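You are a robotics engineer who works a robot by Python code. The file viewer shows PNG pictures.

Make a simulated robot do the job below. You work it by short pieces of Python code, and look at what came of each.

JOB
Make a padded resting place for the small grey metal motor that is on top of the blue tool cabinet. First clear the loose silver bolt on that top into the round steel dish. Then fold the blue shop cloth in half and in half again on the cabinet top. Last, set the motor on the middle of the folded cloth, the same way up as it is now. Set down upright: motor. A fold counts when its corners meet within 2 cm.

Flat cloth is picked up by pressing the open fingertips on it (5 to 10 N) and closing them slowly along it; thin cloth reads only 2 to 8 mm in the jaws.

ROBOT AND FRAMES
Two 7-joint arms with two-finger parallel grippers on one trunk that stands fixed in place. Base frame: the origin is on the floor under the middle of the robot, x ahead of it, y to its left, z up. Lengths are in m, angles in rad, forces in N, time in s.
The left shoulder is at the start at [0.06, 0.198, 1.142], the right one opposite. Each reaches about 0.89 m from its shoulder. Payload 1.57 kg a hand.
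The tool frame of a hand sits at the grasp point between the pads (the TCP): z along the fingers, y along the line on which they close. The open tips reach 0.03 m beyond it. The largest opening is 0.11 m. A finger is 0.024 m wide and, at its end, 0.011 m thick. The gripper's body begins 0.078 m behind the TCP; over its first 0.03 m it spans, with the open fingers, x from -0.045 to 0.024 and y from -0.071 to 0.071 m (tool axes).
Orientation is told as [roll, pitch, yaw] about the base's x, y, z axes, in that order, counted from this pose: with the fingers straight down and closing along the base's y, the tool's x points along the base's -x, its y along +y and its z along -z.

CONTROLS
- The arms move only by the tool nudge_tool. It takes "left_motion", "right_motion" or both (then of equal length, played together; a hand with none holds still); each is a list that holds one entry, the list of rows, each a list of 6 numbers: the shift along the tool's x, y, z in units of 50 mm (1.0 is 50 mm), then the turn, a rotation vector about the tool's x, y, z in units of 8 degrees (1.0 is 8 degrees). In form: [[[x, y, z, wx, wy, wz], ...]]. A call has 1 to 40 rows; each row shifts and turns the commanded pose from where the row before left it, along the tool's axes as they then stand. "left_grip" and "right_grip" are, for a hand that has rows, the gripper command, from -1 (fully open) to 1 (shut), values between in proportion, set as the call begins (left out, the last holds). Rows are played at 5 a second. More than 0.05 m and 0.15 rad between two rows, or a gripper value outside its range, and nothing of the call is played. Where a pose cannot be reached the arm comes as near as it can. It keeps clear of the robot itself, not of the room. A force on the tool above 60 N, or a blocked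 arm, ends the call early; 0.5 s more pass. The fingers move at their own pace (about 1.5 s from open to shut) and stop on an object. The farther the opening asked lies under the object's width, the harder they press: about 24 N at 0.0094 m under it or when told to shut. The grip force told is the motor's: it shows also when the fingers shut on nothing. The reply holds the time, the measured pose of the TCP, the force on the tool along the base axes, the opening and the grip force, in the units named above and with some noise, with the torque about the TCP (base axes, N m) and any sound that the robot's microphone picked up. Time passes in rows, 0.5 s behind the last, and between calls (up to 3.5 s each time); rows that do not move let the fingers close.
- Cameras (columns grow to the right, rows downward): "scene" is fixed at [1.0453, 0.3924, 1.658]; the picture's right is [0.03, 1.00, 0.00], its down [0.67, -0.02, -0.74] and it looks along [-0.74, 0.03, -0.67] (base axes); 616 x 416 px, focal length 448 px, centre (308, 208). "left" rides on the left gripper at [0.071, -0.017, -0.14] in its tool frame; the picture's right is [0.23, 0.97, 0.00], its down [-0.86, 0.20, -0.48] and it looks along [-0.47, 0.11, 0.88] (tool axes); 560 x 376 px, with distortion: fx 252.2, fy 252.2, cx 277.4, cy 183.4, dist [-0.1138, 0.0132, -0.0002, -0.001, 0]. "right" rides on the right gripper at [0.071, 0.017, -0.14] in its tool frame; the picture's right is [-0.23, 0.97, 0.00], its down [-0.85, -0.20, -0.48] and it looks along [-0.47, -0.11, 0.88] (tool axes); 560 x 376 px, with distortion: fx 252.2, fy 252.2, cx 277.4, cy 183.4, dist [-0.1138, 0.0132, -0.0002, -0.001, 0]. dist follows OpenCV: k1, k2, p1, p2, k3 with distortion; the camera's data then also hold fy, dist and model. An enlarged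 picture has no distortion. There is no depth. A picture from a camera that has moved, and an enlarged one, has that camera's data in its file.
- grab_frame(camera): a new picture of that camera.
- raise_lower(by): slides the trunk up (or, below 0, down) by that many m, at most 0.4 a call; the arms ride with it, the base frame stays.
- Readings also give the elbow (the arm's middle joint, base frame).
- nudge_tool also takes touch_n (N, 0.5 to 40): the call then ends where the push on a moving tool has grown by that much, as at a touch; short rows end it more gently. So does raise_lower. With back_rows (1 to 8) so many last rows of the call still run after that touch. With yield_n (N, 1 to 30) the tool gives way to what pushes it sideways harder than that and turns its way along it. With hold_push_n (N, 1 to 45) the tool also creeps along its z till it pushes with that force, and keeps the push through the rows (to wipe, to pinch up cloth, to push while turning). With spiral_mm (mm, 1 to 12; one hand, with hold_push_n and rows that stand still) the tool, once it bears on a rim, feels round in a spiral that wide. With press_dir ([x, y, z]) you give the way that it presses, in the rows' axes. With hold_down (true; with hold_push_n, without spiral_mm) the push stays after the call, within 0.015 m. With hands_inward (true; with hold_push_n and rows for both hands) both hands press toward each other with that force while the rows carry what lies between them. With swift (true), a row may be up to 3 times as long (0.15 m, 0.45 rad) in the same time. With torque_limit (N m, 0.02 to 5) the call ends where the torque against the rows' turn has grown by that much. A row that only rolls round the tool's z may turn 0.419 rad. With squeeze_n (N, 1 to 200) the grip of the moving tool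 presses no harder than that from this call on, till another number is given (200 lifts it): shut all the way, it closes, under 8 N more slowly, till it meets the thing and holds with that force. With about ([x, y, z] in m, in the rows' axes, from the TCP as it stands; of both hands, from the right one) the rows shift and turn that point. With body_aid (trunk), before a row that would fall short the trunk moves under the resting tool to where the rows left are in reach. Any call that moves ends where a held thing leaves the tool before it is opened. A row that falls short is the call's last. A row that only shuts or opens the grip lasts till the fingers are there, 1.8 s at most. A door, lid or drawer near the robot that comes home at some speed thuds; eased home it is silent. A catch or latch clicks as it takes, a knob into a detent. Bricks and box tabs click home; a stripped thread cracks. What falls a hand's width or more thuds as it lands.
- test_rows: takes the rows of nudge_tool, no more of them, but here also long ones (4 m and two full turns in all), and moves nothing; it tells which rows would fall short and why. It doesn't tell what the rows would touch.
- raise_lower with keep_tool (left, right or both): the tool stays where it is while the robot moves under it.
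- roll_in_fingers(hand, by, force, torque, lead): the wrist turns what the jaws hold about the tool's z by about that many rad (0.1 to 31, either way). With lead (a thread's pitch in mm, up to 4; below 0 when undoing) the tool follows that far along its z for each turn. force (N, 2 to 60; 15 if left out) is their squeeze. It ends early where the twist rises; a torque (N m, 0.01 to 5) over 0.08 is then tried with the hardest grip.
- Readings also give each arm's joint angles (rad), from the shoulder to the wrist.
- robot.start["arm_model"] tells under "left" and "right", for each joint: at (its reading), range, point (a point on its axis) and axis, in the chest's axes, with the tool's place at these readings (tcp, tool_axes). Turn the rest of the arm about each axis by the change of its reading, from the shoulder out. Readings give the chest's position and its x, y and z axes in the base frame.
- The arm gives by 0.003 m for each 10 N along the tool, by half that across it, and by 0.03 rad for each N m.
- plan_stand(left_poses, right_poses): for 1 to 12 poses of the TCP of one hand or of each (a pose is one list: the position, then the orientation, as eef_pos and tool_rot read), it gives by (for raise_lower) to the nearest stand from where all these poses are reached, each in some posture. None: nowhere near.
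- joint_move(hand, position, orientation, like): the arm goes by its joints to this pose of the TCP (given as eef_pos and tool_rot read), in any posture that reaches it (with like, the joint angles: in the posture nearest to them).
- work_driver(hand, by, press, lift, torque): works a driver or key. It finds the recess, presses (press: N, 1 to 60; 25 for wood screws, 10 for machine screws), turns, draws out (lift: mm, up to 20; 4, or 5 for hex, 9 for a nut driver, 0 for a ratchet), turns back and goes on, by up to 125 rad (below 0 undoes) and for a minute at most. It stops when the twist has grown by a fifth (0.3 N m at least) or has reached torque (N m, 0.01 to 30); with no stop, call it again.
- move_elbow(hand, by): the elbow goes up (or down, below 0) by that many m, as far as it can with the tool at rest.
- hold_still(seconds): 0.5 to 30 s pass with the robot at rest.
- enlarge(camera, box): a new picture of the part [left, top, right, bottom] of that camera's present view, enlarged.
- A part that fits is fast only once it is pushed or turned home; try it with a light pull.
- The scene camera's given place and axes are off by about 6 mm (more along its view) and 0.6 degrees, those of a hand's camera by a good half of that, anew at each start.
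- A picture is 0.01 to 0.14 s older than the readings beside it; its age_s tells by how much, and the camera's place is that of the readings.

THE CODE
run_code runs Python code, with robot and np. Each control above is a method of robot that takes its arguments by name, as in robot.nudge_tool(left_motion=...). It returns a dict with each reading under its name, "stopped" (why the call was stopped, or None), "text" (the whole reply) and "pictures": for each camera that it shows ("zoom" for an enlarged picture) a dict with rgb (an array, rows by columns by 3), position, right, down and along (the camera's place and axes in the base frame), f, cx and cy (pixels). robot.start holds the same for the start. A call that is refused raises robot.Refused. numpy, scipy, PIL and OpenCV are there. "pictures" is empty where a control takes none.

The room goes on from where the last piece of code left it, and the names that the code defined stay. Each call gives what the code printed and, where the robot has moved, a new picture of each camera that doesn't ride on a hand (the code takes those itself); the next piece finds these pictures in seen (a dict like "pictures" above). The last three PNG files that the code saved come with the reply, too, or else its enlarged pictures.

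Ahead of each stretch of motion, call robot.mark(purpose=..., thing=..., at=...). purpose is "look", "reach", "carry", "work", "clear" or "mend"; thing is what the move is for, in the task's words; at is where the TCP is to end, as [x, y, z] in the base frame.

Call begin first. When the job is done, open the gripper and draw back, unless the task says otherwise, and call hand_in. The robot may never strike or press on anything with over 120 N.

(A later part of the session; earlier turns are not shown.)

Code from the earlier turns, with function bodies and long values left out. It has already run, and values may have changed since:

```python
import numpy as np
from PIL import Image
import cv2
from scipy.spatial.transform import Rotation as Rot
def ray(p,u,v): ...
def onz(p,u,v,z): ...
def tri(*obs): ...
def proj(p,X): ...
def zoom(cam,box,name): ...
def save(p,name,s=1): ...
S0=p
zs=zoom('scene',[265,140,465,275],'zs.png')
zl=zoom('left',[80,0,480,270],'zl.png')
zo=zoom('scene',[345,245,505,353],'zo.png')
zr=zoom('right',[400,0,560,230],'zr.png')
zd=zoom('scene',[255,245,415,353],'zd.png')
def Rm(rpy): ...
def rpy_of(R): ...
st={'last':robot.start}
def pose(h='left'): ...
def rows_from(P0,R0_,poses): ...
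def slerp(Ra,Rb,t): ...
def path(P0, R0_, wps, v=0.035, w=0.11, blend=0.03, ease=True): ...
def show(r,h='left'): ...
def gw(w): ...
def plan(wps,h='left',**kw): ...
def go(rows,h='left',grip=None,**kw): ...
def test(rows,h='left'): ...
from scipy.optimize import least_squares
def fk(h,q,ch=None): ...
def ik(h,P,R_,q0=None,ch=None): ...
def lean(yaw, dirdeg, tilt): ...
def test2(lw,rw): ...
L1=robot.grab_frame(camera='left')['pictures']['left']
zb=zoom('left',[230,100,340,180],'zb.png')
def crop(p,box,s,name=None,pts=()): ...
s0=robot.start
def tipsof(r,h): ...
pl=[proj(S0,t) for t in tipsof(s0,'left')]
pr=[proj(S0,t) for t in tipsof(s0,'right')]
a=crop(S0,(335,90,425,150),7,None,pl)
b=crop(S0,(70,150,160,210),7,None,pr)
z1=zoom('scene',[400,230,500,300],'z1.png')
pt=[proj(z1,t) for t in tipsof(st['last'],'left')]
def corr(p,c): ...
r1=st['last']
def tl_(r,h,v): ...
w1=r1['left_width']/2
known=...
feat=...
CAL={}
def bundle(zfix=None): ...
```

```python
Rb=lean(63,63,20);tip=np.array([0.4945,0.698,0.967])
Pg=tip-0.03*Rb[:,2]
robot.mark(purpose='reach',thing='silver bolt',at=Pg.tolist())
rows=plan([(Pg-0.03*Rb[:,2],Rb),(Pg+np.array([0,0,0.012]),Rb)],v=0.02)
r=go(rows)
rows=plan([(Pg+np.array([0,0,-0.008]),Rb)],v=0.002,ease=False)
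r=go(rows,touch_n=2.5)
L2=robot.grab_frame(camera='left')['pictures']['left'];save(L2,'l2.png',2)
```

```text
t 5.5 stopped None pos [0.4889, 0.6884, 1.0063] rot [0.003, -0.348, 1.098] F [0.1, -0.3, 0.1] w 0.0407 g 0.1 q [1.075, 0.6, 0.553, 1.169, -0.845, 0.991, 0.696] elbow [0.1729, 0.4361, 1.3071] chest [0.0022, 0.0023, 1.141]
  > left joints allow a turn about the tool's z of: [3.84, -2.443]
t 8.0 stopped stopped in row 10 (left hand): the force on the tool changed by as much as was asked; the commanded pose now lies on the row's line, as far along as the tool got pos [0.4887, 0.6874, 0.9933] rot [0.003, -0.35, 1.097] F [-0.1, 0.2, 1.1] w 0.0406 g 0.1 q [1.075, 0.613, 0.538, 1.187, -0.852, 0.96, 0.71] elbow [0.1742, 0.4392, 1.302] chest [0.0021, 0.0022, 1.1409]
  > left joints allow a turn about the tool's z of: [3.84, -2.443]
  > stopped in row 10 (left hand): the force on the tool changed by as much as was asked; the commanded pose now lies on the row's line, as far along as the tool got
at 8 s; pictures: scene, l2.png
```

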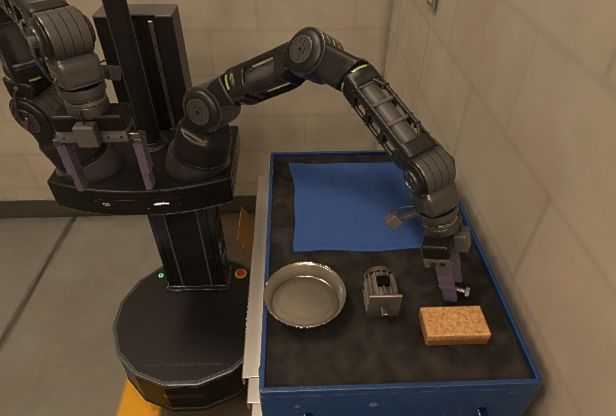

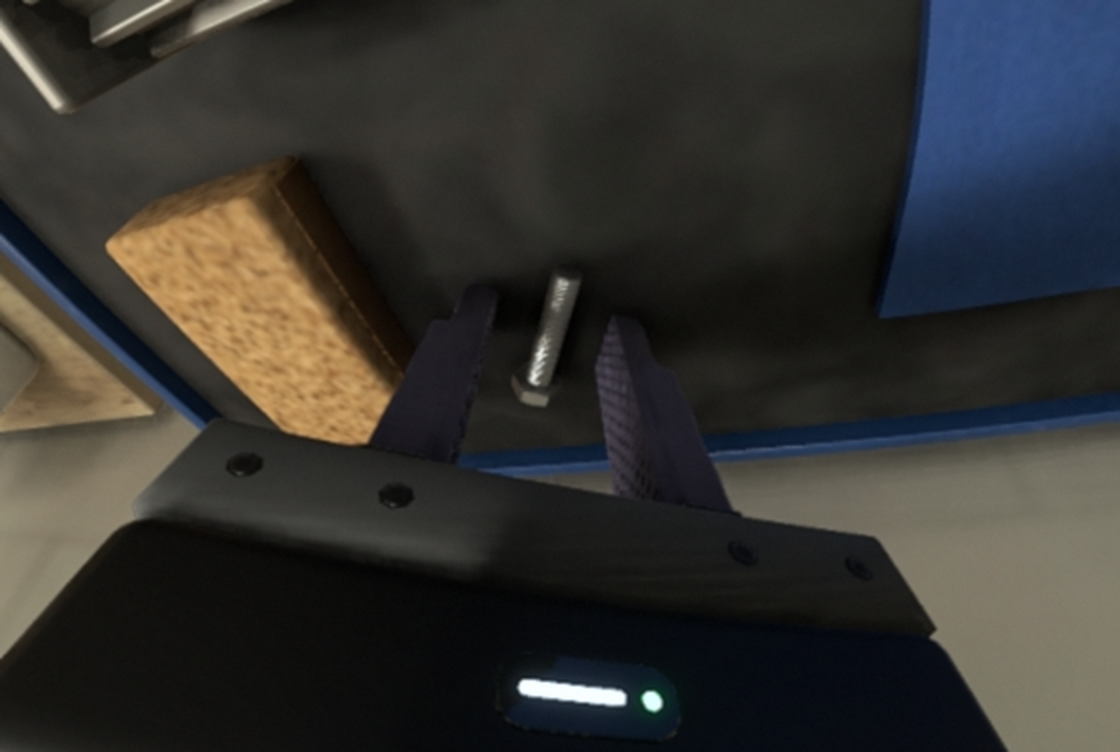

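```python
ZT=0.962
X=bundle(ZT+0.004)
robot.mark(purpose='reach',thing='silver bolt',at=st['last']['left_eef_pos'])
r=go([[0,0,0,0,0,0]],grip=1.0)
cs=lambda p:corr(p,CAL['s']);cl=lambda p:corr(p,CAL['l']);cr=lambda p:corr(p,CAL['r'])
rim_s=[(34,200),(60,110),(120,75),(195,66),(270,87),(330,135),(350,190),(325,257),(260,305),(190,318),(110,298),(55,253)]
rim_r=[(330,285),(345,245),(385,207),(440,188),(475,196),(488,222),(470,268),(425,306),(370,322),(340,312)]
def circ(P):
    P=np.array(P)[:,:2];A=np.c_[2*P,np.ones(len(P))];s=np.linalg.lstsq(A,(P**2).sum(1),rcond=None)[0];return s[:2].round(4),round(float(np.sqrt(s[2]+s[:2]@s[:2])),4)
for h in (0.02,0.03,0.04):
    print(h,circ([onz(cs(zd),*uv,ZT+h) for uv in rim_s]),circ([onz(cr(zr),*uv,ZT+h) for uv in rim_r]))
print('floor',circ([onz(cs(zd),*uv,ZT+.003) for uv in ((62,220),(100,150),(190,121),(280,150),(323,215),(200,312))]))
print('motor flange bottom',[onz(cs(zd),*uv,ZT).round(4) for uv in ((430,276),(553,273))])
for h in (0.05,0.06,0.07):print(h,[onz(cs(zd),*uv,ZT+h).round(3) for uv in ((440,196),(568,193),(475,82),(494,132))])
```

```text
s [ 0.0034 -0.0049  0.0082  0.0156 -0.0004  0.0008]
l [ 0.0007 -0.0012 -0.0007  0.0032  0.0006  0.0002]
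r [ 0.0012  0.0005 -0.0008 -0.      0.0025  0.0014]
A [0.0578 0.6992 0.9664]
B [0.3786 0.7087 0.9662]
C [0.3812 0.3865 0.9661]
D [0.0151 0.7831 0.9702]
E [0.6853 0.7819 0.9703]
F [0.4808 0.6719 0.9664]
G [0.5069 0.7216 0.9749]
H [0.6114 0.615  0.9861]
I [0.611  0.7222 0.9894]
[ 0.  -0.5 -0.4 -0.4  0.4 -0.2  0.1  0.1 -0.2  0.9  0.1 -0.6  0.5  0.7
 -0.2  0.3 -0.2  0.5  0.2 -0.1 -0.1 -0.4  0.1 -0.5 -0.4  0.  -0.2 -0.1
  0.2  0.1 -0.3 -0.   0.2  0.2 -1.   0.9  0.5  0.9 -0.   0.1  0.   0.
  0.3 -0.3 -0.1 -0.3  1.6 -0.5 -0.2 -0.8 -0.3  0.2  0.1  0.2  0.2 -0.1
 -0.1  0.1  0.2] 8.526827421700409
t 8.9 stopped None pos [0.4888, 0.6873, 0.9933] rot [0.002, -0.346, 1.099] F [0.8, -0.2, 1.3] w 0.0083 g 23.8 q [1.075, 0.613, 0.539, 1.185, -0.85, 0.962, 0.709] elbow [0.1717, 0.4391, 1.3011] chest [0.0022, 0.0021, 1.141]
  > left joints allow a turn about the tool's z of: [3.84, -2.443]
0.02 (array([0.5029, 0.4063]), 0.0771) (array([0.5331, 0.4245]), 0.0801)
0.03 (array([0.5108, 0.4062]), 0.076) (array([0.5267, 0.4147]), 0.0778)
0.04 (array([0.5188, 0.406 ]), 0.0749) (array([0.5203, 0.4048]), 0.0754)
floor (array([0.5084, 0.4073]), 0.0611)
motor flange bottom [array([0.5476, 0.5205, 0.962 ]), array([0.5479, 0.5797, 0.962 ])]
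0.05 [array([0.539, 0.522, 1.012]), array([0.539, 0.582, 1.012]), array([0.47 , 0.549, 1.012]), array([0.502, 0.553, 1.012])]
0.06 [array([0.547, 0.52 , 1.022]), array([0.547, 0.579, 1.022]), array([0.478, 0.547, 1.022]), array([0.51 , 0.551, 1.022])]
0.07 [array([0.554, 0.518, 1.032]), array([0.555, 0.576, 1.032]), array([0.487, 0.544, 1.032]), array([0.518, 0.548, 1.032])]
at 9 s; pictures: scene
```

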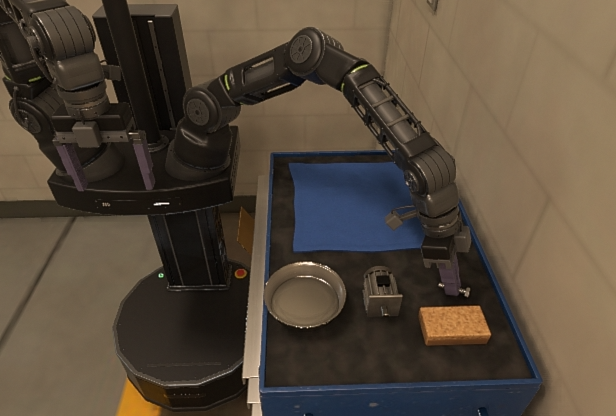

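```python
P,_=pose();tipd=np.array([0.517,0.402,0.9651+0.003]);Pd=tipd-0.03*Rb[:,2]
robot.mark(purpose='carry',thing='silver bolt',at=Pd.tolist())
wps=[(P+np.array([0,-0.015,0.115]),Rb),(Pd+np.array([0,0.03,0.112]),Rb),(Pd+np.array([0,0,0.06]),Rb),(Pd+np.array([0,0,0.012]),Rb)]
rows=plan(wps,v=0.035);t=test(rows)
if 'every row' in t['text']:
    r=go(rows)
    L3=robot.grab_frame(camera='left')['pictures']['left'];save(L3,'l3.png',2)
```

```text
every row is in reach
t 12.1 stopped stopped in row 14 (left hand): the held thing left the tool; the commanded pose is now the measured one pos [0.512, 0.414, 1.0844] rot [0.001, -0.351, 1.101] F [0.0, 0.6, -0.1] w 0.0001 g 16.6 q [0.761, 0.23, 0.674, 1.751, -0.89, 1.11, 1.328] elbow [0.1473, 0.3519, 1.4005] chest [0.0002, 0.0017, 1.1404]
  > left joints allow a turn about the tool's z of: [4.363, -1.745]
  > stopped in row 14 (left hand): the held thing left the tool; the commanded pose is now the measured one
at 12 s; pictures: scene, l3.png
```

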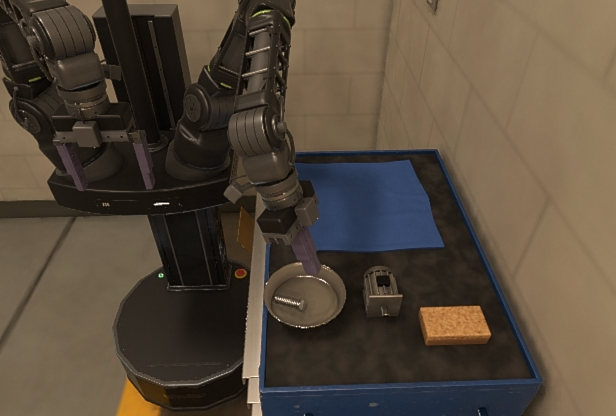

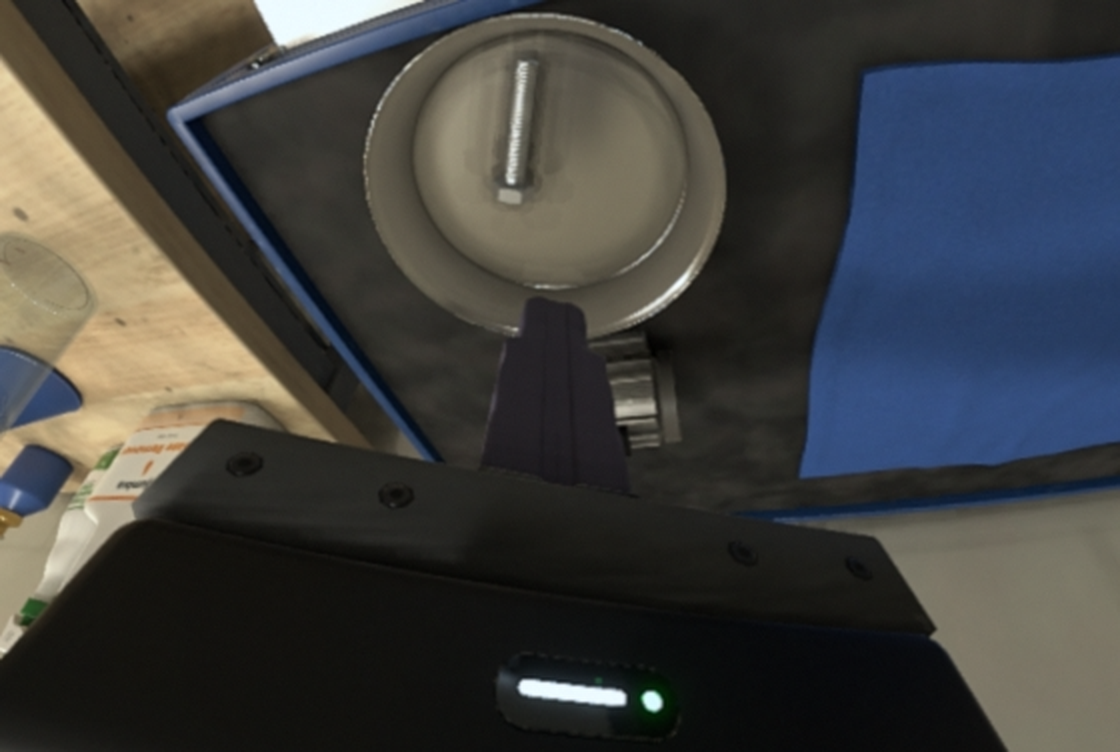

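```python
zd2=zoom('scene',[255,245,415,353],'zd2.png')
print('bolt',tri((cl(L3),526/2,60/2),(cs(seen['scene']),275,298)),tri((cl(L3),509/2,197/2),(cs(seen['scene']),304,306)))
print('dish',circ([onz(cl(L3),u/2,v/2,ZT+.039) for u,v in ((364,175),(400,80),(470,25),(550,14),(650,55),(712,130),(726,195),(690,280),(620,326),(500,332),(410,275))]))
zc=zoom('left',[380,10,560,260],'zc.png')
def outline(p,z,name=None):
    a=p['rgb'].astype(int);m=((a[...,2]>a[...,0]+25)&(a[...,2]>70)).astype(np.uint8)
    m=cv2.morphologyEx(m,cv2.MORPH_OPEN,np.ones((3,3),np.uint8))
    cn=max(cv2.findContours(m,cv2.RETR_EXTERNAL,cv2.CHAIN_APPROX_NONE)[0],key=cv2.contourArea)[:,0]
    return np.array([onz(p,u+.5,v+.5,z) for u,v in cn])
def topview(p,z,name=None,x0=0.0,x1=0.46,y0=0.32,y1=0.80,s=1600,pts=()):
    # picture laid flat on the plane z; x grows downward, y to the right
    xs=np.arange(x0,x1,1/s);ys=np.arange(y0,y1,1/s);Xg,Yg=np.meshgrid(xs,ys,indexing='ij')
    D=np.stack([Xg,Yg,np.full_like(Xg,z)],-1)-p['position'];w=D@p['along'];x=D@p['right']/w;y=D@p['down']/w
    bad=(w<=0)|(x*x+y*y>3)
    if 'dist' in p:
        k1,k2,p1,p2,k3=p['dist'];r2=x*x+y*y;k=1+k1*r2+k2*r2*r2;x,y=x*k+2*p1*x*y+p2*(r2+2*x*x),y*k+p1*(r2+2*y*y)+2*p2*x*y
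    a=cv2.remap(p['rgb'],(p['cx']+p['f']*x-.5).astype(np.float32),(p['cy']+p['f']*y-.5).astype(np.float32),cv2.INTER_CUBIC)
    a[bad]=0;a=np.clip(a*1.4,0,255).astype(np.uint8);b=a.copy()
    for gx in np.arange(np.ceil(x0/.05)*.05,x1,.05):
        cv2.line(b,(0,int((gx-x0)*s)),(a.shape[1],int((gx-x0)*s)),(255,255,255),1);cv2.putText(a,'%.2f'%gx,(2,int((gx-x0)*s)-2),0,.4,(255,255,0))
    for gy in np.arange(np.ceil(y0/.05)*.05,y1,.05):
        cv2.line(b,(int((gy-y0)*s),0),(int((gy-y0)*s),a.shape[0]),(255,255,255),1);cv2.putText(a,'%.2f'%gy,(int((gy-y0)*s)+2,12),0,.4,(255,255,0))
    a=(a*.8+b*.2).astype(np.uint8)
    for q in pts:cv2.circle(a,(int((q[1]-y0)*s),int((q[0]-x0)*s)),3,(255,0,0),-1)
    if name:Image.fromarray(a).save(name)
    return a
topview(cs(zs),ZT+.004,'top.png')
print([onz(cs(zs),*uv,ZT+.004).round(4) for uv in ((74,71),(444,61),(552,329),(87,343))])
print(onz(cl(L3),862/2,73/2,ZT+.004),onz(cl(L3),801/2,477/2,ZT+.004))
```

```text
bolt (array([0.51569617, 0.35212086, 0.98375115]), [0.00018774262644697103, 0.00018774262644700846]) (array([0.53879547, 0.40488129, 0.98751925]), [0.00040676537188648505, 0.000406765371886655])
dish (array([0.5233, 0.4079]), 0.0749)
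[array([0.0595, 0.3785, 0.966 ]), array([0.0559, 0.7   , 0.966 ]), array([0.3792, 0.7087, 0.966 ]), array([0.3812, 0.3867, 0.966 ])]
[0.38503108 0.38797907 0.966     ] [0.38190056 0.71168592 0.966     ]
at 12 s; pictures: zd2.png, zc.png, top.png
```

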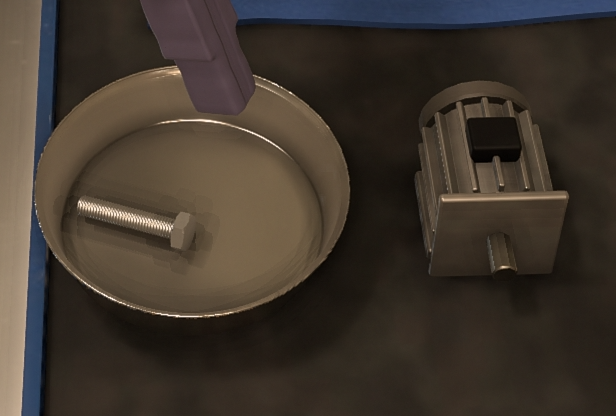

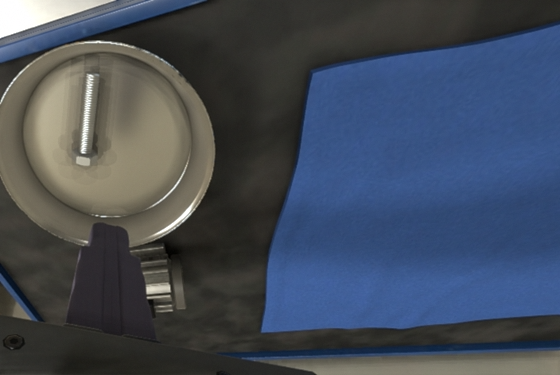

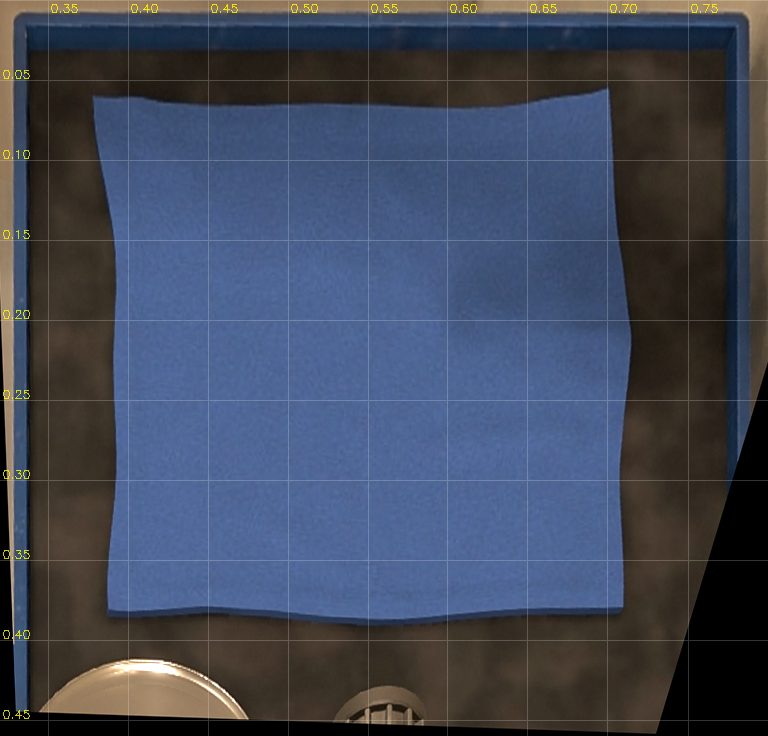

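```python
za=zoom('scene',[345,205,448,274],'za.png')
zc2=zoom('left',[390,20,560,250],'zc2.png')
def stretch(p,name):
    g=cv2.GaussianBlur(p['rgb'][...,2].astype(np.float32),(0,0),1.5);m=(p['rgb'][...,2].astype(int)>p['rgb'][...,0].astype(int)+25)
    lo,hi=np.percentile(g[m],[8,99.5]);Image.fromarray(np.clip((g-lo)/(hi-lo)*255,0,255).astype(np.uint8)).resize((g.shape[1]*2,g.shape[0]*2),Image.BICUBIC).save(name)
zs2=zoom('scene',[280,150,450,265],'tmp.png')
stretch(zs2,'st.png')
import matplotlib;matplotlib.use('Agg');import matplotlib.pyplot as plt
O=outline(cs(zs),ZT+.004)
fig,ax=plt.subplots(3,1,figsize=(10,8))
m=O[:,1]>0.69;ax[0].plot(O[m,0],O[m,1],'.',ms=2)
m=O[:,1]<0.40;ax[1].plot(O[m,0],O[m,1],'.',ms=2)
m=O[:,0]>0.37;ax[2].plot(O[m,1],O[m,0],'.',ms=2)
plt.savefig('edges.png')
save(za,'za.png',2)
```

```text
Traceback (most recent call last):
  File "code16", line 9, in <module>
    import matplotlib;matplotlib.use('Agg');import matplotlib.pyplot as plt
    ^^^^^^^^^^^^^^^^^
ModuleNotFoundError: No module named 'matplotlib'
at 12 s; pictures: zc2.png, tmp.png, st.png
```

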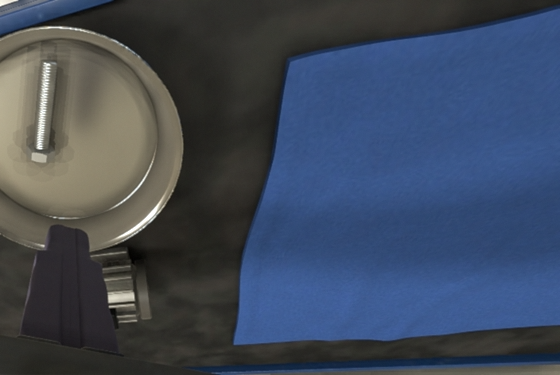

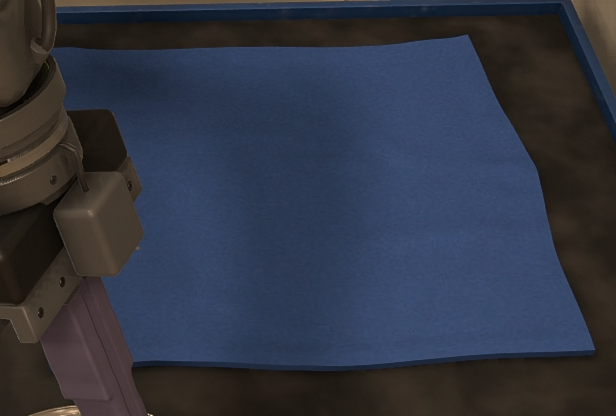

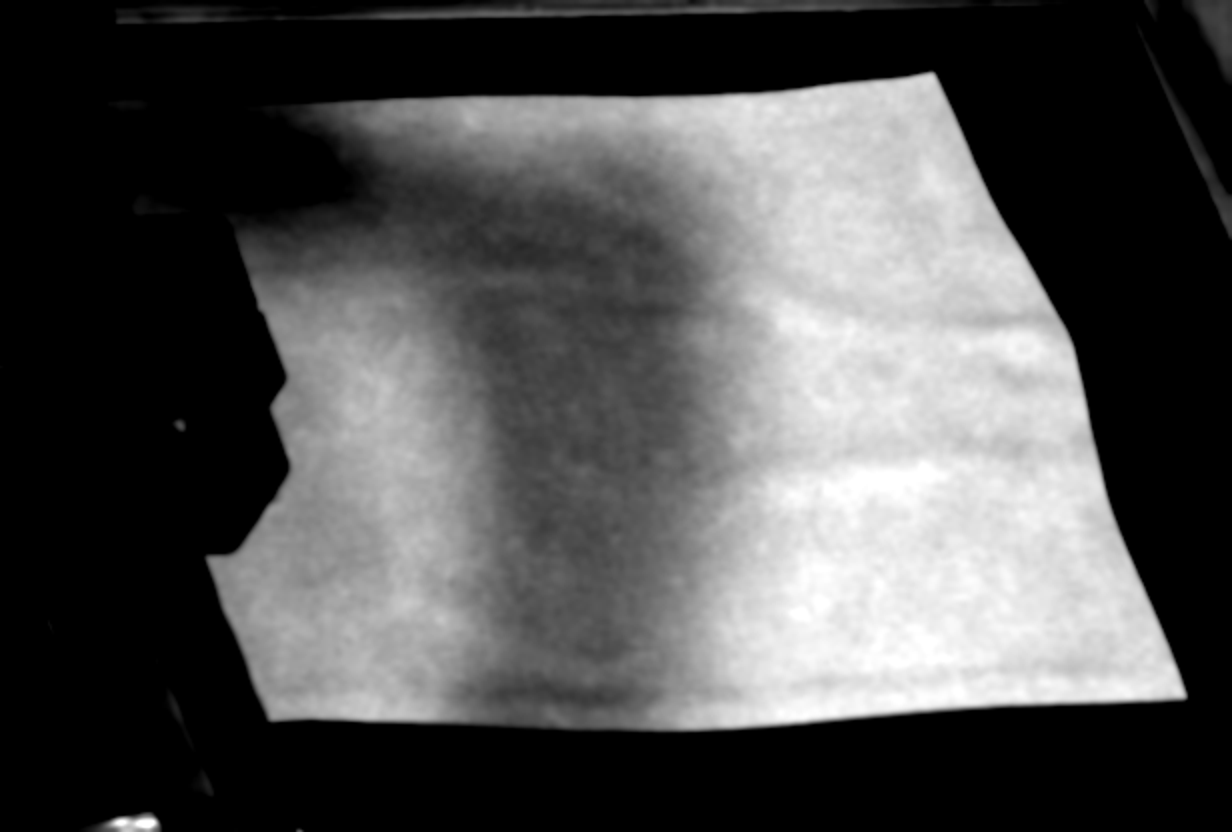

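```python
c1,c2,c3,c4=[np.array(v) for v in ((0.0595,0.3785),(0.056,0.700),(0.380,0.7095),(0.382,0.387))]
mb=(c1+c2)/2;mf=(c3+c4)/2;u=(mf-mb)/np.linalg.norm(mf-mb);ang=np.degrees(np.arctan2(u[1],u[0]));print(mb,mf,ang)
def RF(t): return lean(ang,ang,t)
def P3(xy,z): return np.array([xy[0],xy[1],z])
for tg in (50,60,70):
  for tr in (-30,-40):
    print('---',tg,tr)
    wps=[(np.array([0.42,0.45,1.12]),lean(45,50,20)),(P3(mb+0.02*u,1.10),RF(tg-10)),(P3(mb,1.03),RF(tg)),(P3(mb,0.99),RF(tg)),(P3(mb+0.06*u,1.08),RF(tg-35)),(P3(mb+0.16*u,1.13),RF(0)),(P3(mb+0.24*u,1.08),RF(tr/2)),(P3(mb+0.30*u,1.01),RF(tr))]
    test2(wps,None)
```

```text
[0.05775 0.53925] [0.381   0.54825] 1.5948301075826536
--- 50 -30
left hand would fall short: row 8 (row 8: joint 6 at its end (1 is at the shoulder); short by 0.027 m and 0.087 rad; no clear posture reaches the last pose from here; it does with the tool turned by [0.227, 0.0, -0.122] rad about the base axes; with body_aid the robot looks for a place from which the rows are in reach)
--- 50 -40
left hand would fall short: row 8 (row 8: joint 6 at its end (1 is at the shoulder); short by 0.076 m and 0.279 rad; no clear posture reaches the last pose from here; it does with the tool turned by [0.192, 0.0, -0.175] rad about the base axes; with body_aid the robot looks for a place from which the rows are in reach)
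--- 60 -30
left hand would fall short: row 8 (row 8: joint 6 at its end (1 is at the shoulder); short by 0.027 m and 0.087 rad; no clear posture reaches the last pose from here; it does with the tool turned by [0.227, 0.0, -0.122] rad about the base axes; with body_aid the robot looks for a place from which the rows are in reach)
--- 60 -40
left hand would fall short: row 8 (row 8: joint 6 at its end (1 is at the shoulder); short by 0.071 m and 0.262 rad; no clear posture reaches the last pose from here; it does with the tool turned by [0.192, 0.0, -0.175] rad about the base axes; with body_aid the robot looks for a place from which the rows are in reach)
--- 70 -30
left hand would fall short: row 8 (row 8: joint 6 at its end (1 is at the shoulder); short by 0.028 m and 0.087 rad; no clear posture reaches the last pose from here; it does with the tool turned by [0.227, 0.0, -0.122] rad about the base axes; with body_aid the robot looks for a place from which the rows are in reach)
--- 70 -40
left hand would fall short: row 8 (row 8: joint 6 at its end (1 is at the shoulder); short by 0.076 m and 0.279 rad; no clear posture reaches the last pose from here; it does with the tool turned by [0.192, 0.0, -0.175] rad about the base axes; with body_aid the robot looks for a place from which the rows are in reach)
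at 12 s; pictures: scene
```

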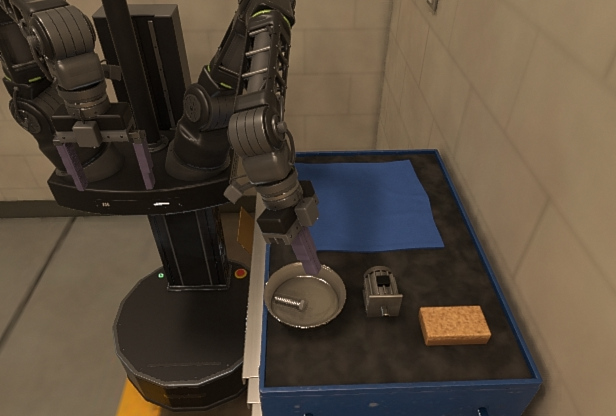

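```python
for tr in (-20,-24):
    print('--- back to front',tr)
    test2([(np.array([0.42,0.45,1.12]),lean(45,50,20)),(P3(mb+0.02*u,1.10),RF(55)),(P3(mb,0.99),RF(68)),(P3(mb+0.06*u,1.08),RF(35)),(P3(mb+0.16*u,1.13),RF(0)),(P3(mb+0.24*u,1.08),RF(tr*.7)),(P3(mb+0.30*u,1.005),RF(tr))],None)
for x in (0.14,0.30):
  for yaw in (90,0):
    for tl in (20,45,70):
        print('--- second fold',x,yaw,tl)
        test2([((0.4,0.5,1.12),lean(45,50,10)),((x,0.69,1.05),lean(yaw,90,0)),((x,0.69,0.995),lean(yaw,90,0)),((x,0.55,1.12),lean(yaw,90,tl/2)),((x,0.39,1.01),lean(yaw,90,tl))],None)
```

```text
--- back to front -20
every row is in reach
--- back to front -24
every row is in reach
--- second fold 0.14 90 20
left hand would fall short: row 5 (row 5: joint 4 at its end (1 is at the shoulder); short by 0.08 m and 0.07 rad; the last pose is in reach with the trunk moved by -0.15 m; with body_aid the robot looks for a place from which the rows are in reach)
--- second fold 0.14 90 45
left hand would fall short: row 5 (row 5: joint 4 at its end (1 is at the shoulder); short by 0.135 m and 0.279 rad; the last pose is in reach with the trunk moved by -0.35 m; with body_aid the robot looks for a place from which the rows are in reach)
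--- second fold 0.14 90 70
left hand would fall short: row 5 (row 5: joint 4 at its end (1 is at the shoulder); short by 0.175 m and 0.541 rad; the last pose is in reach with the trunk moved by -0.5 m; with body_aid the robot looks for a place from which the rows are in reach)
--- second fold 0.14 0 20
left hand would fall short: row 5 (row 5: joint 4 at its end (1 is at the shoulder); short by 0.08 m and 0.07 rad; the last pose is in reach with the trunk moved by -0.15 m; with body_aid the robot looks for a place from which the rows are in reach)
--- second fold 0.14 0 45
left hand would fall short: row 5 (row 5: joint 4 at its end (1 is at the shoulder); short by 0.135 m and 0.279 rad; the last pose is in reach with the trunk moved by -0.35 m; with body_aid the robot looks for a place from which the rows are in reach)
--- second fold 0.14 0 70
left hand would fall short: row 5 (row 5: joint 4 at its end (1 is at the shoulder); short by 0.175 m and 0.541 rad; no clear posture reaches the last pose from here; with body_aid the robot looks for a place from which the rows are in reach)
--- second fold 0.3 90 20
every row is in reach
--- second fold 0.3 90 45
left hand would fall short: row 5 (row 5: joint 4 at its end (1 is at the shoulder); short by 0.025 m and 0.052 rad; the last pose is in reach with the trunk moved by -0.05 m; with body_aid the robot looks for a place from which the rows are in reach)
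--- second fold 0.3 90 70
left hand would fall short: row 5 (row 5: joint 4 at its end (1 is at the shoulder); short by 0.083 m and 0.262 rad; the last pose is in reach with the trunk moved by -0.15 m; with body_aid the robot looks for a place from which the rows are in reach)
--- second fold 0.3 0 20
every row is in reach
--- second fold 0.3 0 45
left hand would fall short: row 5 (row 5: joint 4 at its end (1 is at the shoulder); short by 0.025 m and 0.052 rad; the last pose is in reach with the trunk moved by -0.05 m; with body_aid the robot looks for a place from which the rows are in reach)
--- second fold 0.3 0 70
left hand would fall short: row 5 (row 5: joint 4 at its end (1 is at the shoulder); short by 0.083 m and 0.262 rad; the last pose is in reach with the trunk moved by -0.15 m; with body_aid the robot looks for a place from which the rows are in reach)
at 12 s; pictures: scene
```

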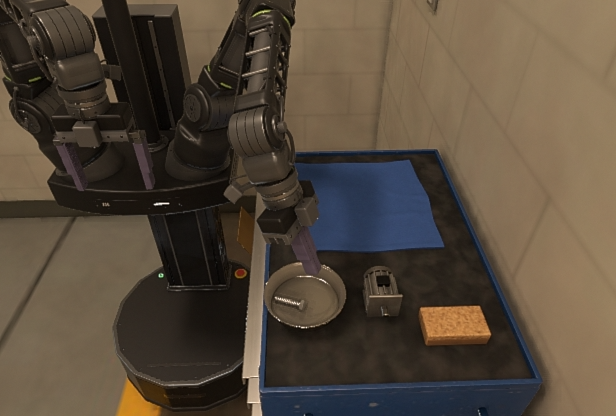

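```python
TG=60;Rg=RF(TG);dg=Rg[:,2];ng=Rg[:,0]
print(dg,ng)
con=P3(mb+0.018*u,ZT+0.004)
Pg=con-0.029*dg-0.010*ng;print(Pg)
robot.mark(purpose='reach',thing='blue shop cloth, middle of the back edge',at=Pg.tolist())
wps=[(np.array([0.42,0.44,1.12]),lean(48,45,20)),(Pg+np.array([0.02,0,0.105]),RF(TG-5)),(Pg+np.array([0,0,0.025]),Rg)]
rows=plan(wps,v=0.04,w=0.12,blend=0.04);t=test(rows)
if 'every row' in t['text']:
    r=go(rows,grip=gw(0.055))
    L4=robot.grab_frame(camera='left')['pictures']['left'];save(L4,'l4.png',2)
    print(proj(cl(L4),P3(mb,ZT+.004))*2,proj(cl(L4),P3(c1,ZT+.004))*2,proj(cl(L4),P3(c2,ZT+.004))*2,proj(cl(L4),P3(c3,ZT+.004))*2,proj(cl(L4),P3(c4,ZT+.004))*2)
```

```text
[ 0.86568993  0.02410274 -0.5       ] [-0.49980632 -0.01391572 -0.8660254 ]
[0.05563608 0.53919114 0.98916025]
every row is in reach
t 16.3 stopped None pos [0.0574, 0.5402, 1.0159] rot [0.008, -1.046, 0.014] F [-0.5, 0.4, -0.8] w 0.0549 g 0.1 q [0.162, -1.213, -1.44, 2.046, -0.148, 1.066, -1.749] elbow [-0.2269, 0.2263, 1.2537] chest [-0.0001, 0.0009, 1.1431]
  > left joints allow a turn about the tool's z of: [1.396, -5.585]
[577.17093592 218.5638231 ] [ 91.562909   121.69467953] [974.14058445 325.57784118] [683.56889974 356.96489601] [356.98776552 288.49407047]
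at 16 s; pictures: scene, l4.png
```

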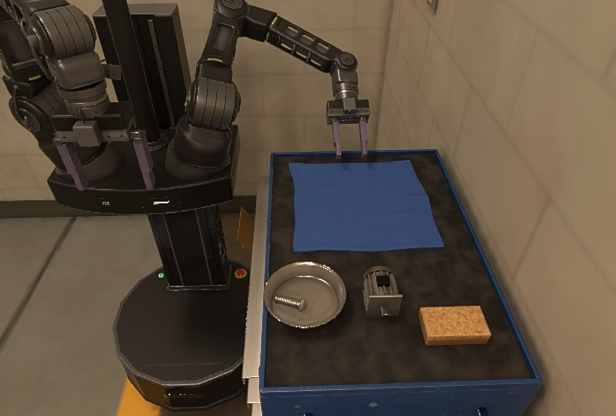

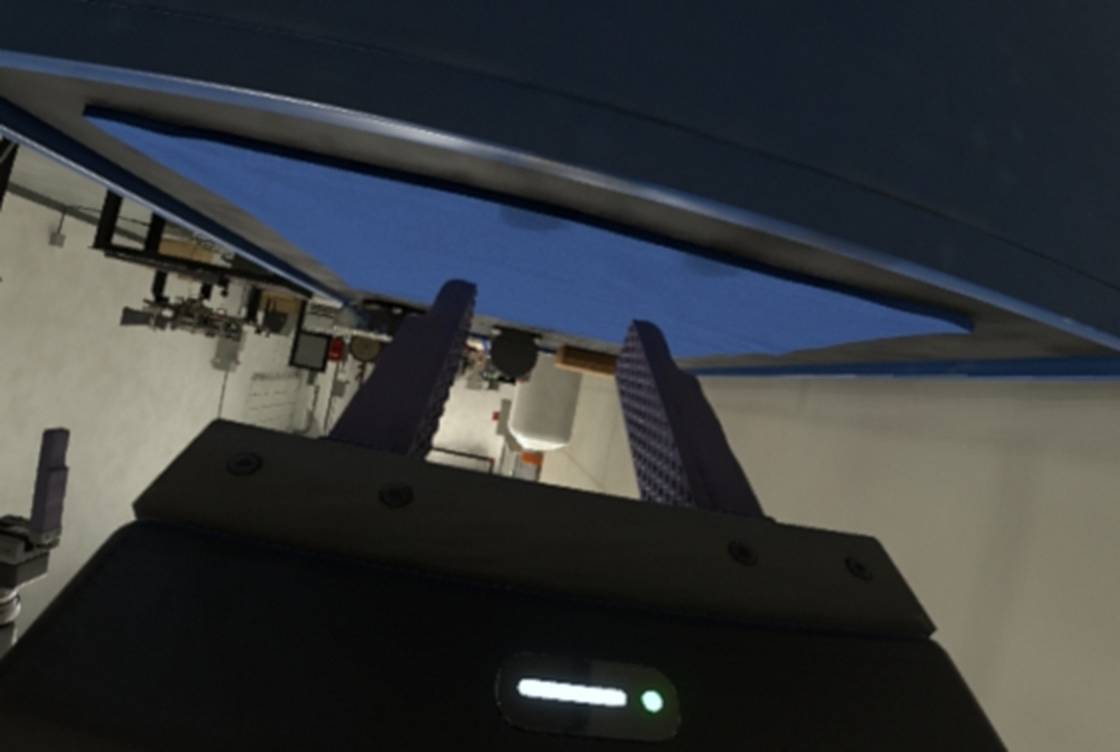

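```python
robot.mark(purpose='reach',thing='blue shop cloth, middle of the back edge',at=Pg.tolist())
rows=plan([(Pg+np.array([0.001,0,-0.008]),Rg)],v=0.003,ease=False)
r=go(rows,touch_n=3)
pd=(Rg.T@np.array([0,0,-1.])).tolist()
Z6=[0,0,0,0,0,0]
def lz(box=(200,90,370,204)):
    z=robot.enlarge(camera='left',box=list(box))['pictures']['zoom'];return z['rgb'][::-1,::-1]
ims=[]
if r['stopped']:
    r=go([Z6]*3,hold_push_n=7,press_dir=pd);ims.append(lz())
    for w in (0.042,0.029):
        r=go([Z6]*2,grip=gw(w),hold_push_n=7,press_dir=pd);ims.append(lz())
    Image.fromarray(np.hstack(ims)).save('pinch.png')
```

```text
t 19.1 stopped stopped in row 11 (left hand): the force on the tool changed by as much as was asked; the commanded pose now lies on the row's line, as far along as the tool got pos [0.055, 0.5388, 0.9897] rot [0.007, -1.047, 0.026] F [0.4, -0.1, 0.5] w 0.0549 g 0.1 q [0.14, -1.19, -1.525, 2.049, -0.119, 1.025, -1.833] elbow [-0.2271, 0.2347, 1.2548] chest [-0.0001, 0.0009, 1.143]
  > left joints allow a turn about the tool's z of: [1.396, -5.585]
  > stopped in row 11 (left hand): the force on the tool changed by as much as was asked; the commanded pose now lies on the row's line, as far along as the tool got
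t 19.9 stopped None pos [0.055, 0.5383, 0.9878] rot [0.008, -1.051, 0.023] F [1.2, 0.2, 4.3] w 0.0549 g 0.0 q [0.136, -1.196, -1.531, 2.046, -0.12, 1.025, -1.836] elbow [-0.2276, 0.2356, 1.2515] chest [-0.0001, 0.0006, 1.1432]
  > left joints allow a turn about the tool's z of: [1.396, -5.585]
t 21.1 stopped None pos [0.0549, 0.5382, 0.9876] rot [0.01, -1.053, 0.023] F [0.3, 0.1, 8.7] w 0.0424 g 0.6 q [0.136, -1.197, -1.532, 2.046, -0.12, 1.025, -1.836] elbow [-0.2294, 0.2346, 1.2549] chest [-0.0001, 0.0004, 1.1431]
  > left joints allow a turn about the tool's z of: [1.396, -5.585]
t 22.9 stopped None pos [0.0553, 0.538, 0.9876] rot [0.0, -1.054, 0.036] F [1.0, 0.0, 7.3] w 0.032 g 0.0 q [0.134, -1.196, -1.532, 2.046, -0.119, 1.025, -1.833] elbow [-0.2294, 0.2346, 1.2549] chest [-0.0, 0.0005, 1.1431]
  > left joints allow a turn about the tool's z of: [1.396, -5.585]
at 23 s; pictures: scene, pinch.png
```

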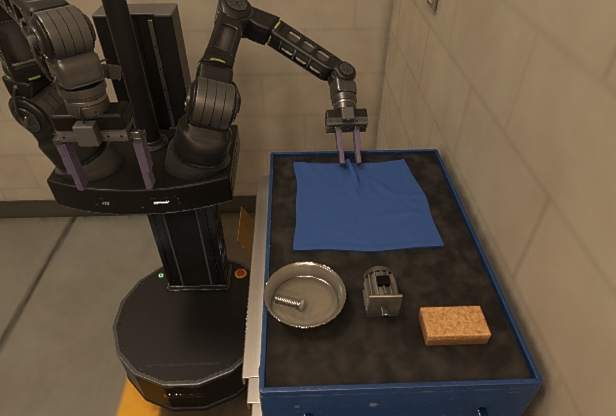

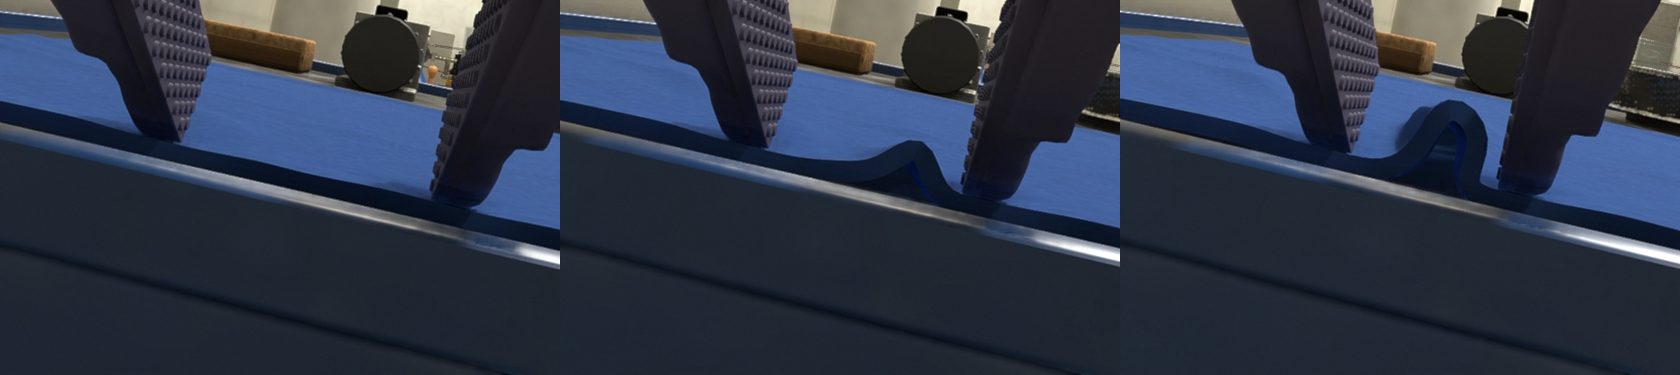

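```python
zA=zoom('scene',[280,130,450,255],'zA.png')
r=go([Z6]*3,grip=1.0,hold_push_n=6,press_dir=pd)
Image.fromarray(lz()).save('pinch.png')
zB=zoom('scene',[280,130,450,255],'zB.png')
```

```text
t 28.6 stopped None pos [0.0552, 0.538, 0.9878] rot [0.004, -1.055, 0.031] F [0.0, 0.2, 6.2] w 0.0064 g 7.2 q [0.136, -1.199, -1.531, 2.047, -0.12, 1.023, -1.834] elbow [-0.231, 0.2324, 1.2491] chest [-0.0, 0.0006, 1.1431]
  > left joints allow a turn about the tool's z of: [1.396, -5.585]
at 29 s; pictures: scene, zA.png, pinch.png, zB.png
```

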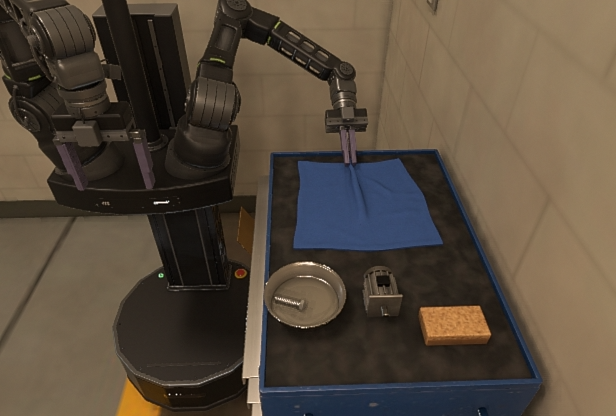

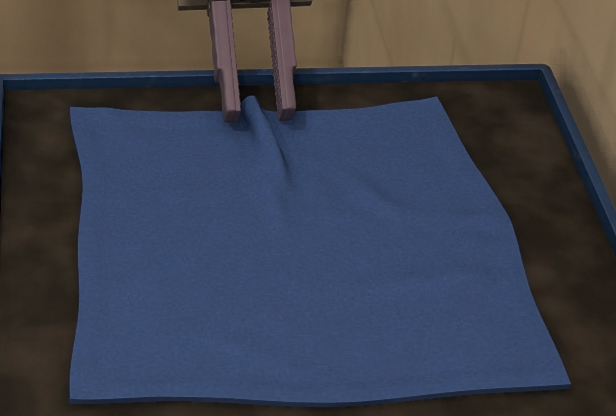

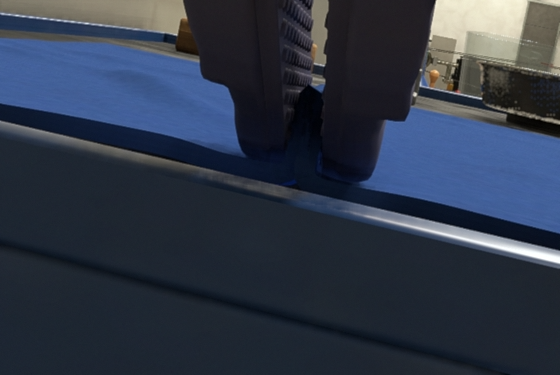

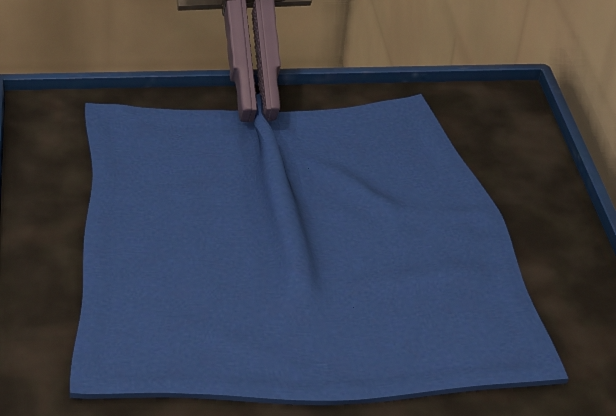

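```python
Pc,_=pose()
def A1(s,h): return P3(mb+s*u,ZT+h)
robot.mark(purpose='work',thing='blue shop cloth, first fold',at=A1(0.305,0.045).tolist())
wps=[(A1(0.0,0.05),RF(52)),(A1(0.04,0.10),RF(28)),(A1(0.10,0.135),RF(2))]
rows=plan(wps,v=0.018,w=0.09,blend=0.02);t=test(rows)
if 'every row' in t['text']:
    r=go(rows)
    zC=zoom('scene',[270,110,470,260],'zC.png')
    L5=robot.grab_frame(camera='left')['pictures']['left'];save(L5,'l5.png',2)
```

```text
every row is in reach
t 32.5 stopped None pos [0.1594, 0.5422, 1.0932] rot [0.002, -0.03, 0.026] F [0.0, 1.1, 0.6] w 0.0048 g 23.8 q [0.576, -0.389, -0.487, 2.021, -0.351, 1.155, -0.946] elbow [-0.0228, 0.267, 1.4332] chest [-0.0003, 0.0013, 1.1426]
  > left joints allow a turn about the tool's z of: [2.443, -4.363]
at 33 s; pictures: scene, zC.png, l5.png
```

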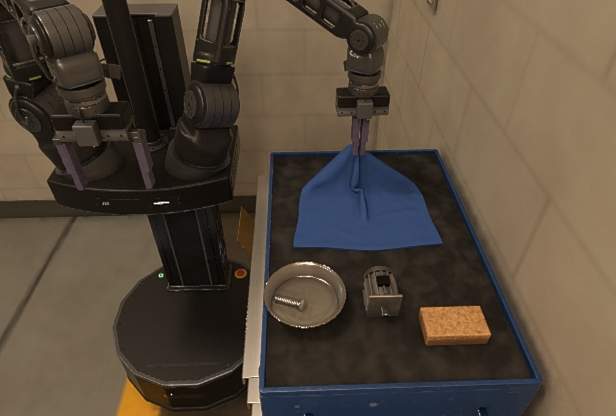

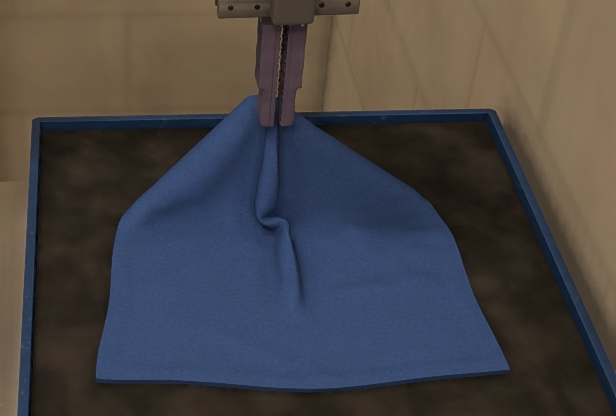

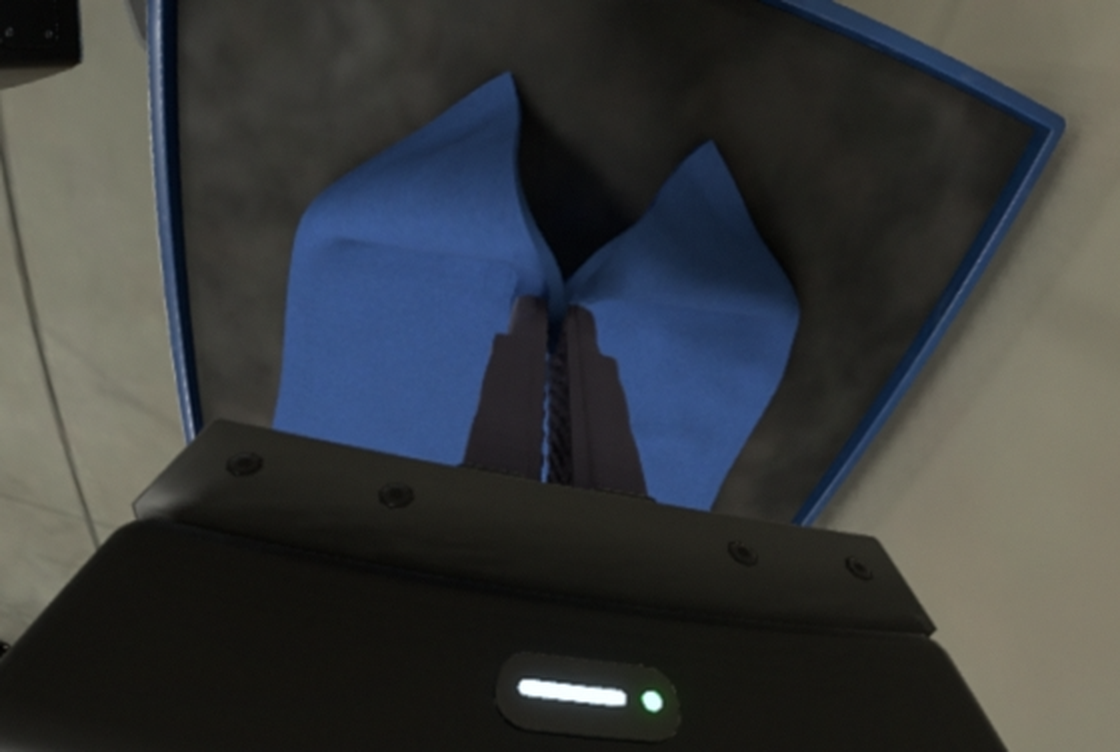

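```python
for n,uv in (('c1',(511,73)),('c2',(712,141)),('side1',(302,215)),('side2',(798,305))):
    print(n,[onz(cl(L5),uv[0]/2,uv[1]/2,ZT+h).round(3) for h in (0.004,0.015)])
print('front',onz(cs(zC),96,380,ZT+.004),onz(cs(zC),510,371,ZT+.004))
zD=zoom('left',[130,20,420,215],'zD.png')
zE=zoom('right',[380,0,560,120],'zE.png')
```

```text
c1 [array([0.085, 0.502, 0.966]), array([0.084, 0.503, 0.977])]
c2 [array([0.088, 0.604, 0.966]), array([0.088, 0.601, 0.977])]
side1 [array([0.176, 0.407, 0.966]), array([0.173, 0.412, 0.977])]
side2 [array([0.156, 0.687, 0.966]), array([0.153, 0.681, 0.977])]
front [0.36859532 0.38742411 0.966     ] [0.37014429 0.70809473 0.966     ]
at 33 s; pictures: zD.png, zE.png
```

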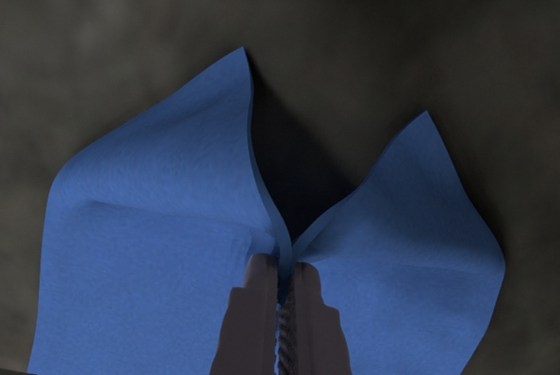

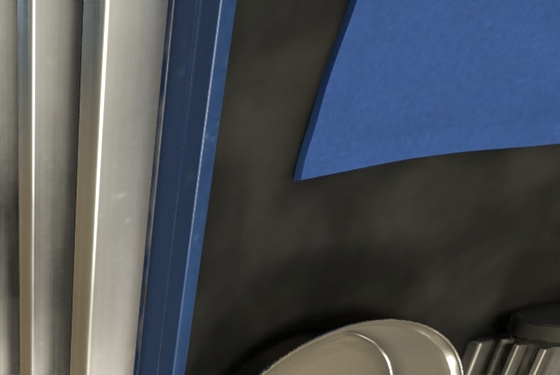

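```python
robot.mark(purpose='mend',thing='blue shop cloth, lay the back edge down again',at=A1(0.0,0.03).tolist())
wps=[(A1(0.08,0.095),RF(14)),(A1(0.055,0.065),RF(28))]
rows=plan(wps,v=0.012,w=0.07,blend=0.02)
r=go(rows)
zC=zoom('scene',[270,110,470,260],'zC.png')
L5=robot.grab_frame(camera='left')['pictures']['left'];save(L5,'l5.png',2)
```

```text
t 34.9 stopped None pos [0.1131, 0.5413, 1.0266] rot [-0.007, -0.487, 0.031] F [0.4, -0.2, 0.1] w 0.0048 g 23.9 q [0.396, -0.597, -1.058, 2.194, -0.079, 0.862, -1.496] elbow [-0.0977, 0.2606, 1.4022] chest [-0.0008, 0.0013, 1.143]
  > left joints allow a turn about the tool's z of: [2.269, -5.061]
at 35 s; pictures: scene, zC.png, l5.png
```

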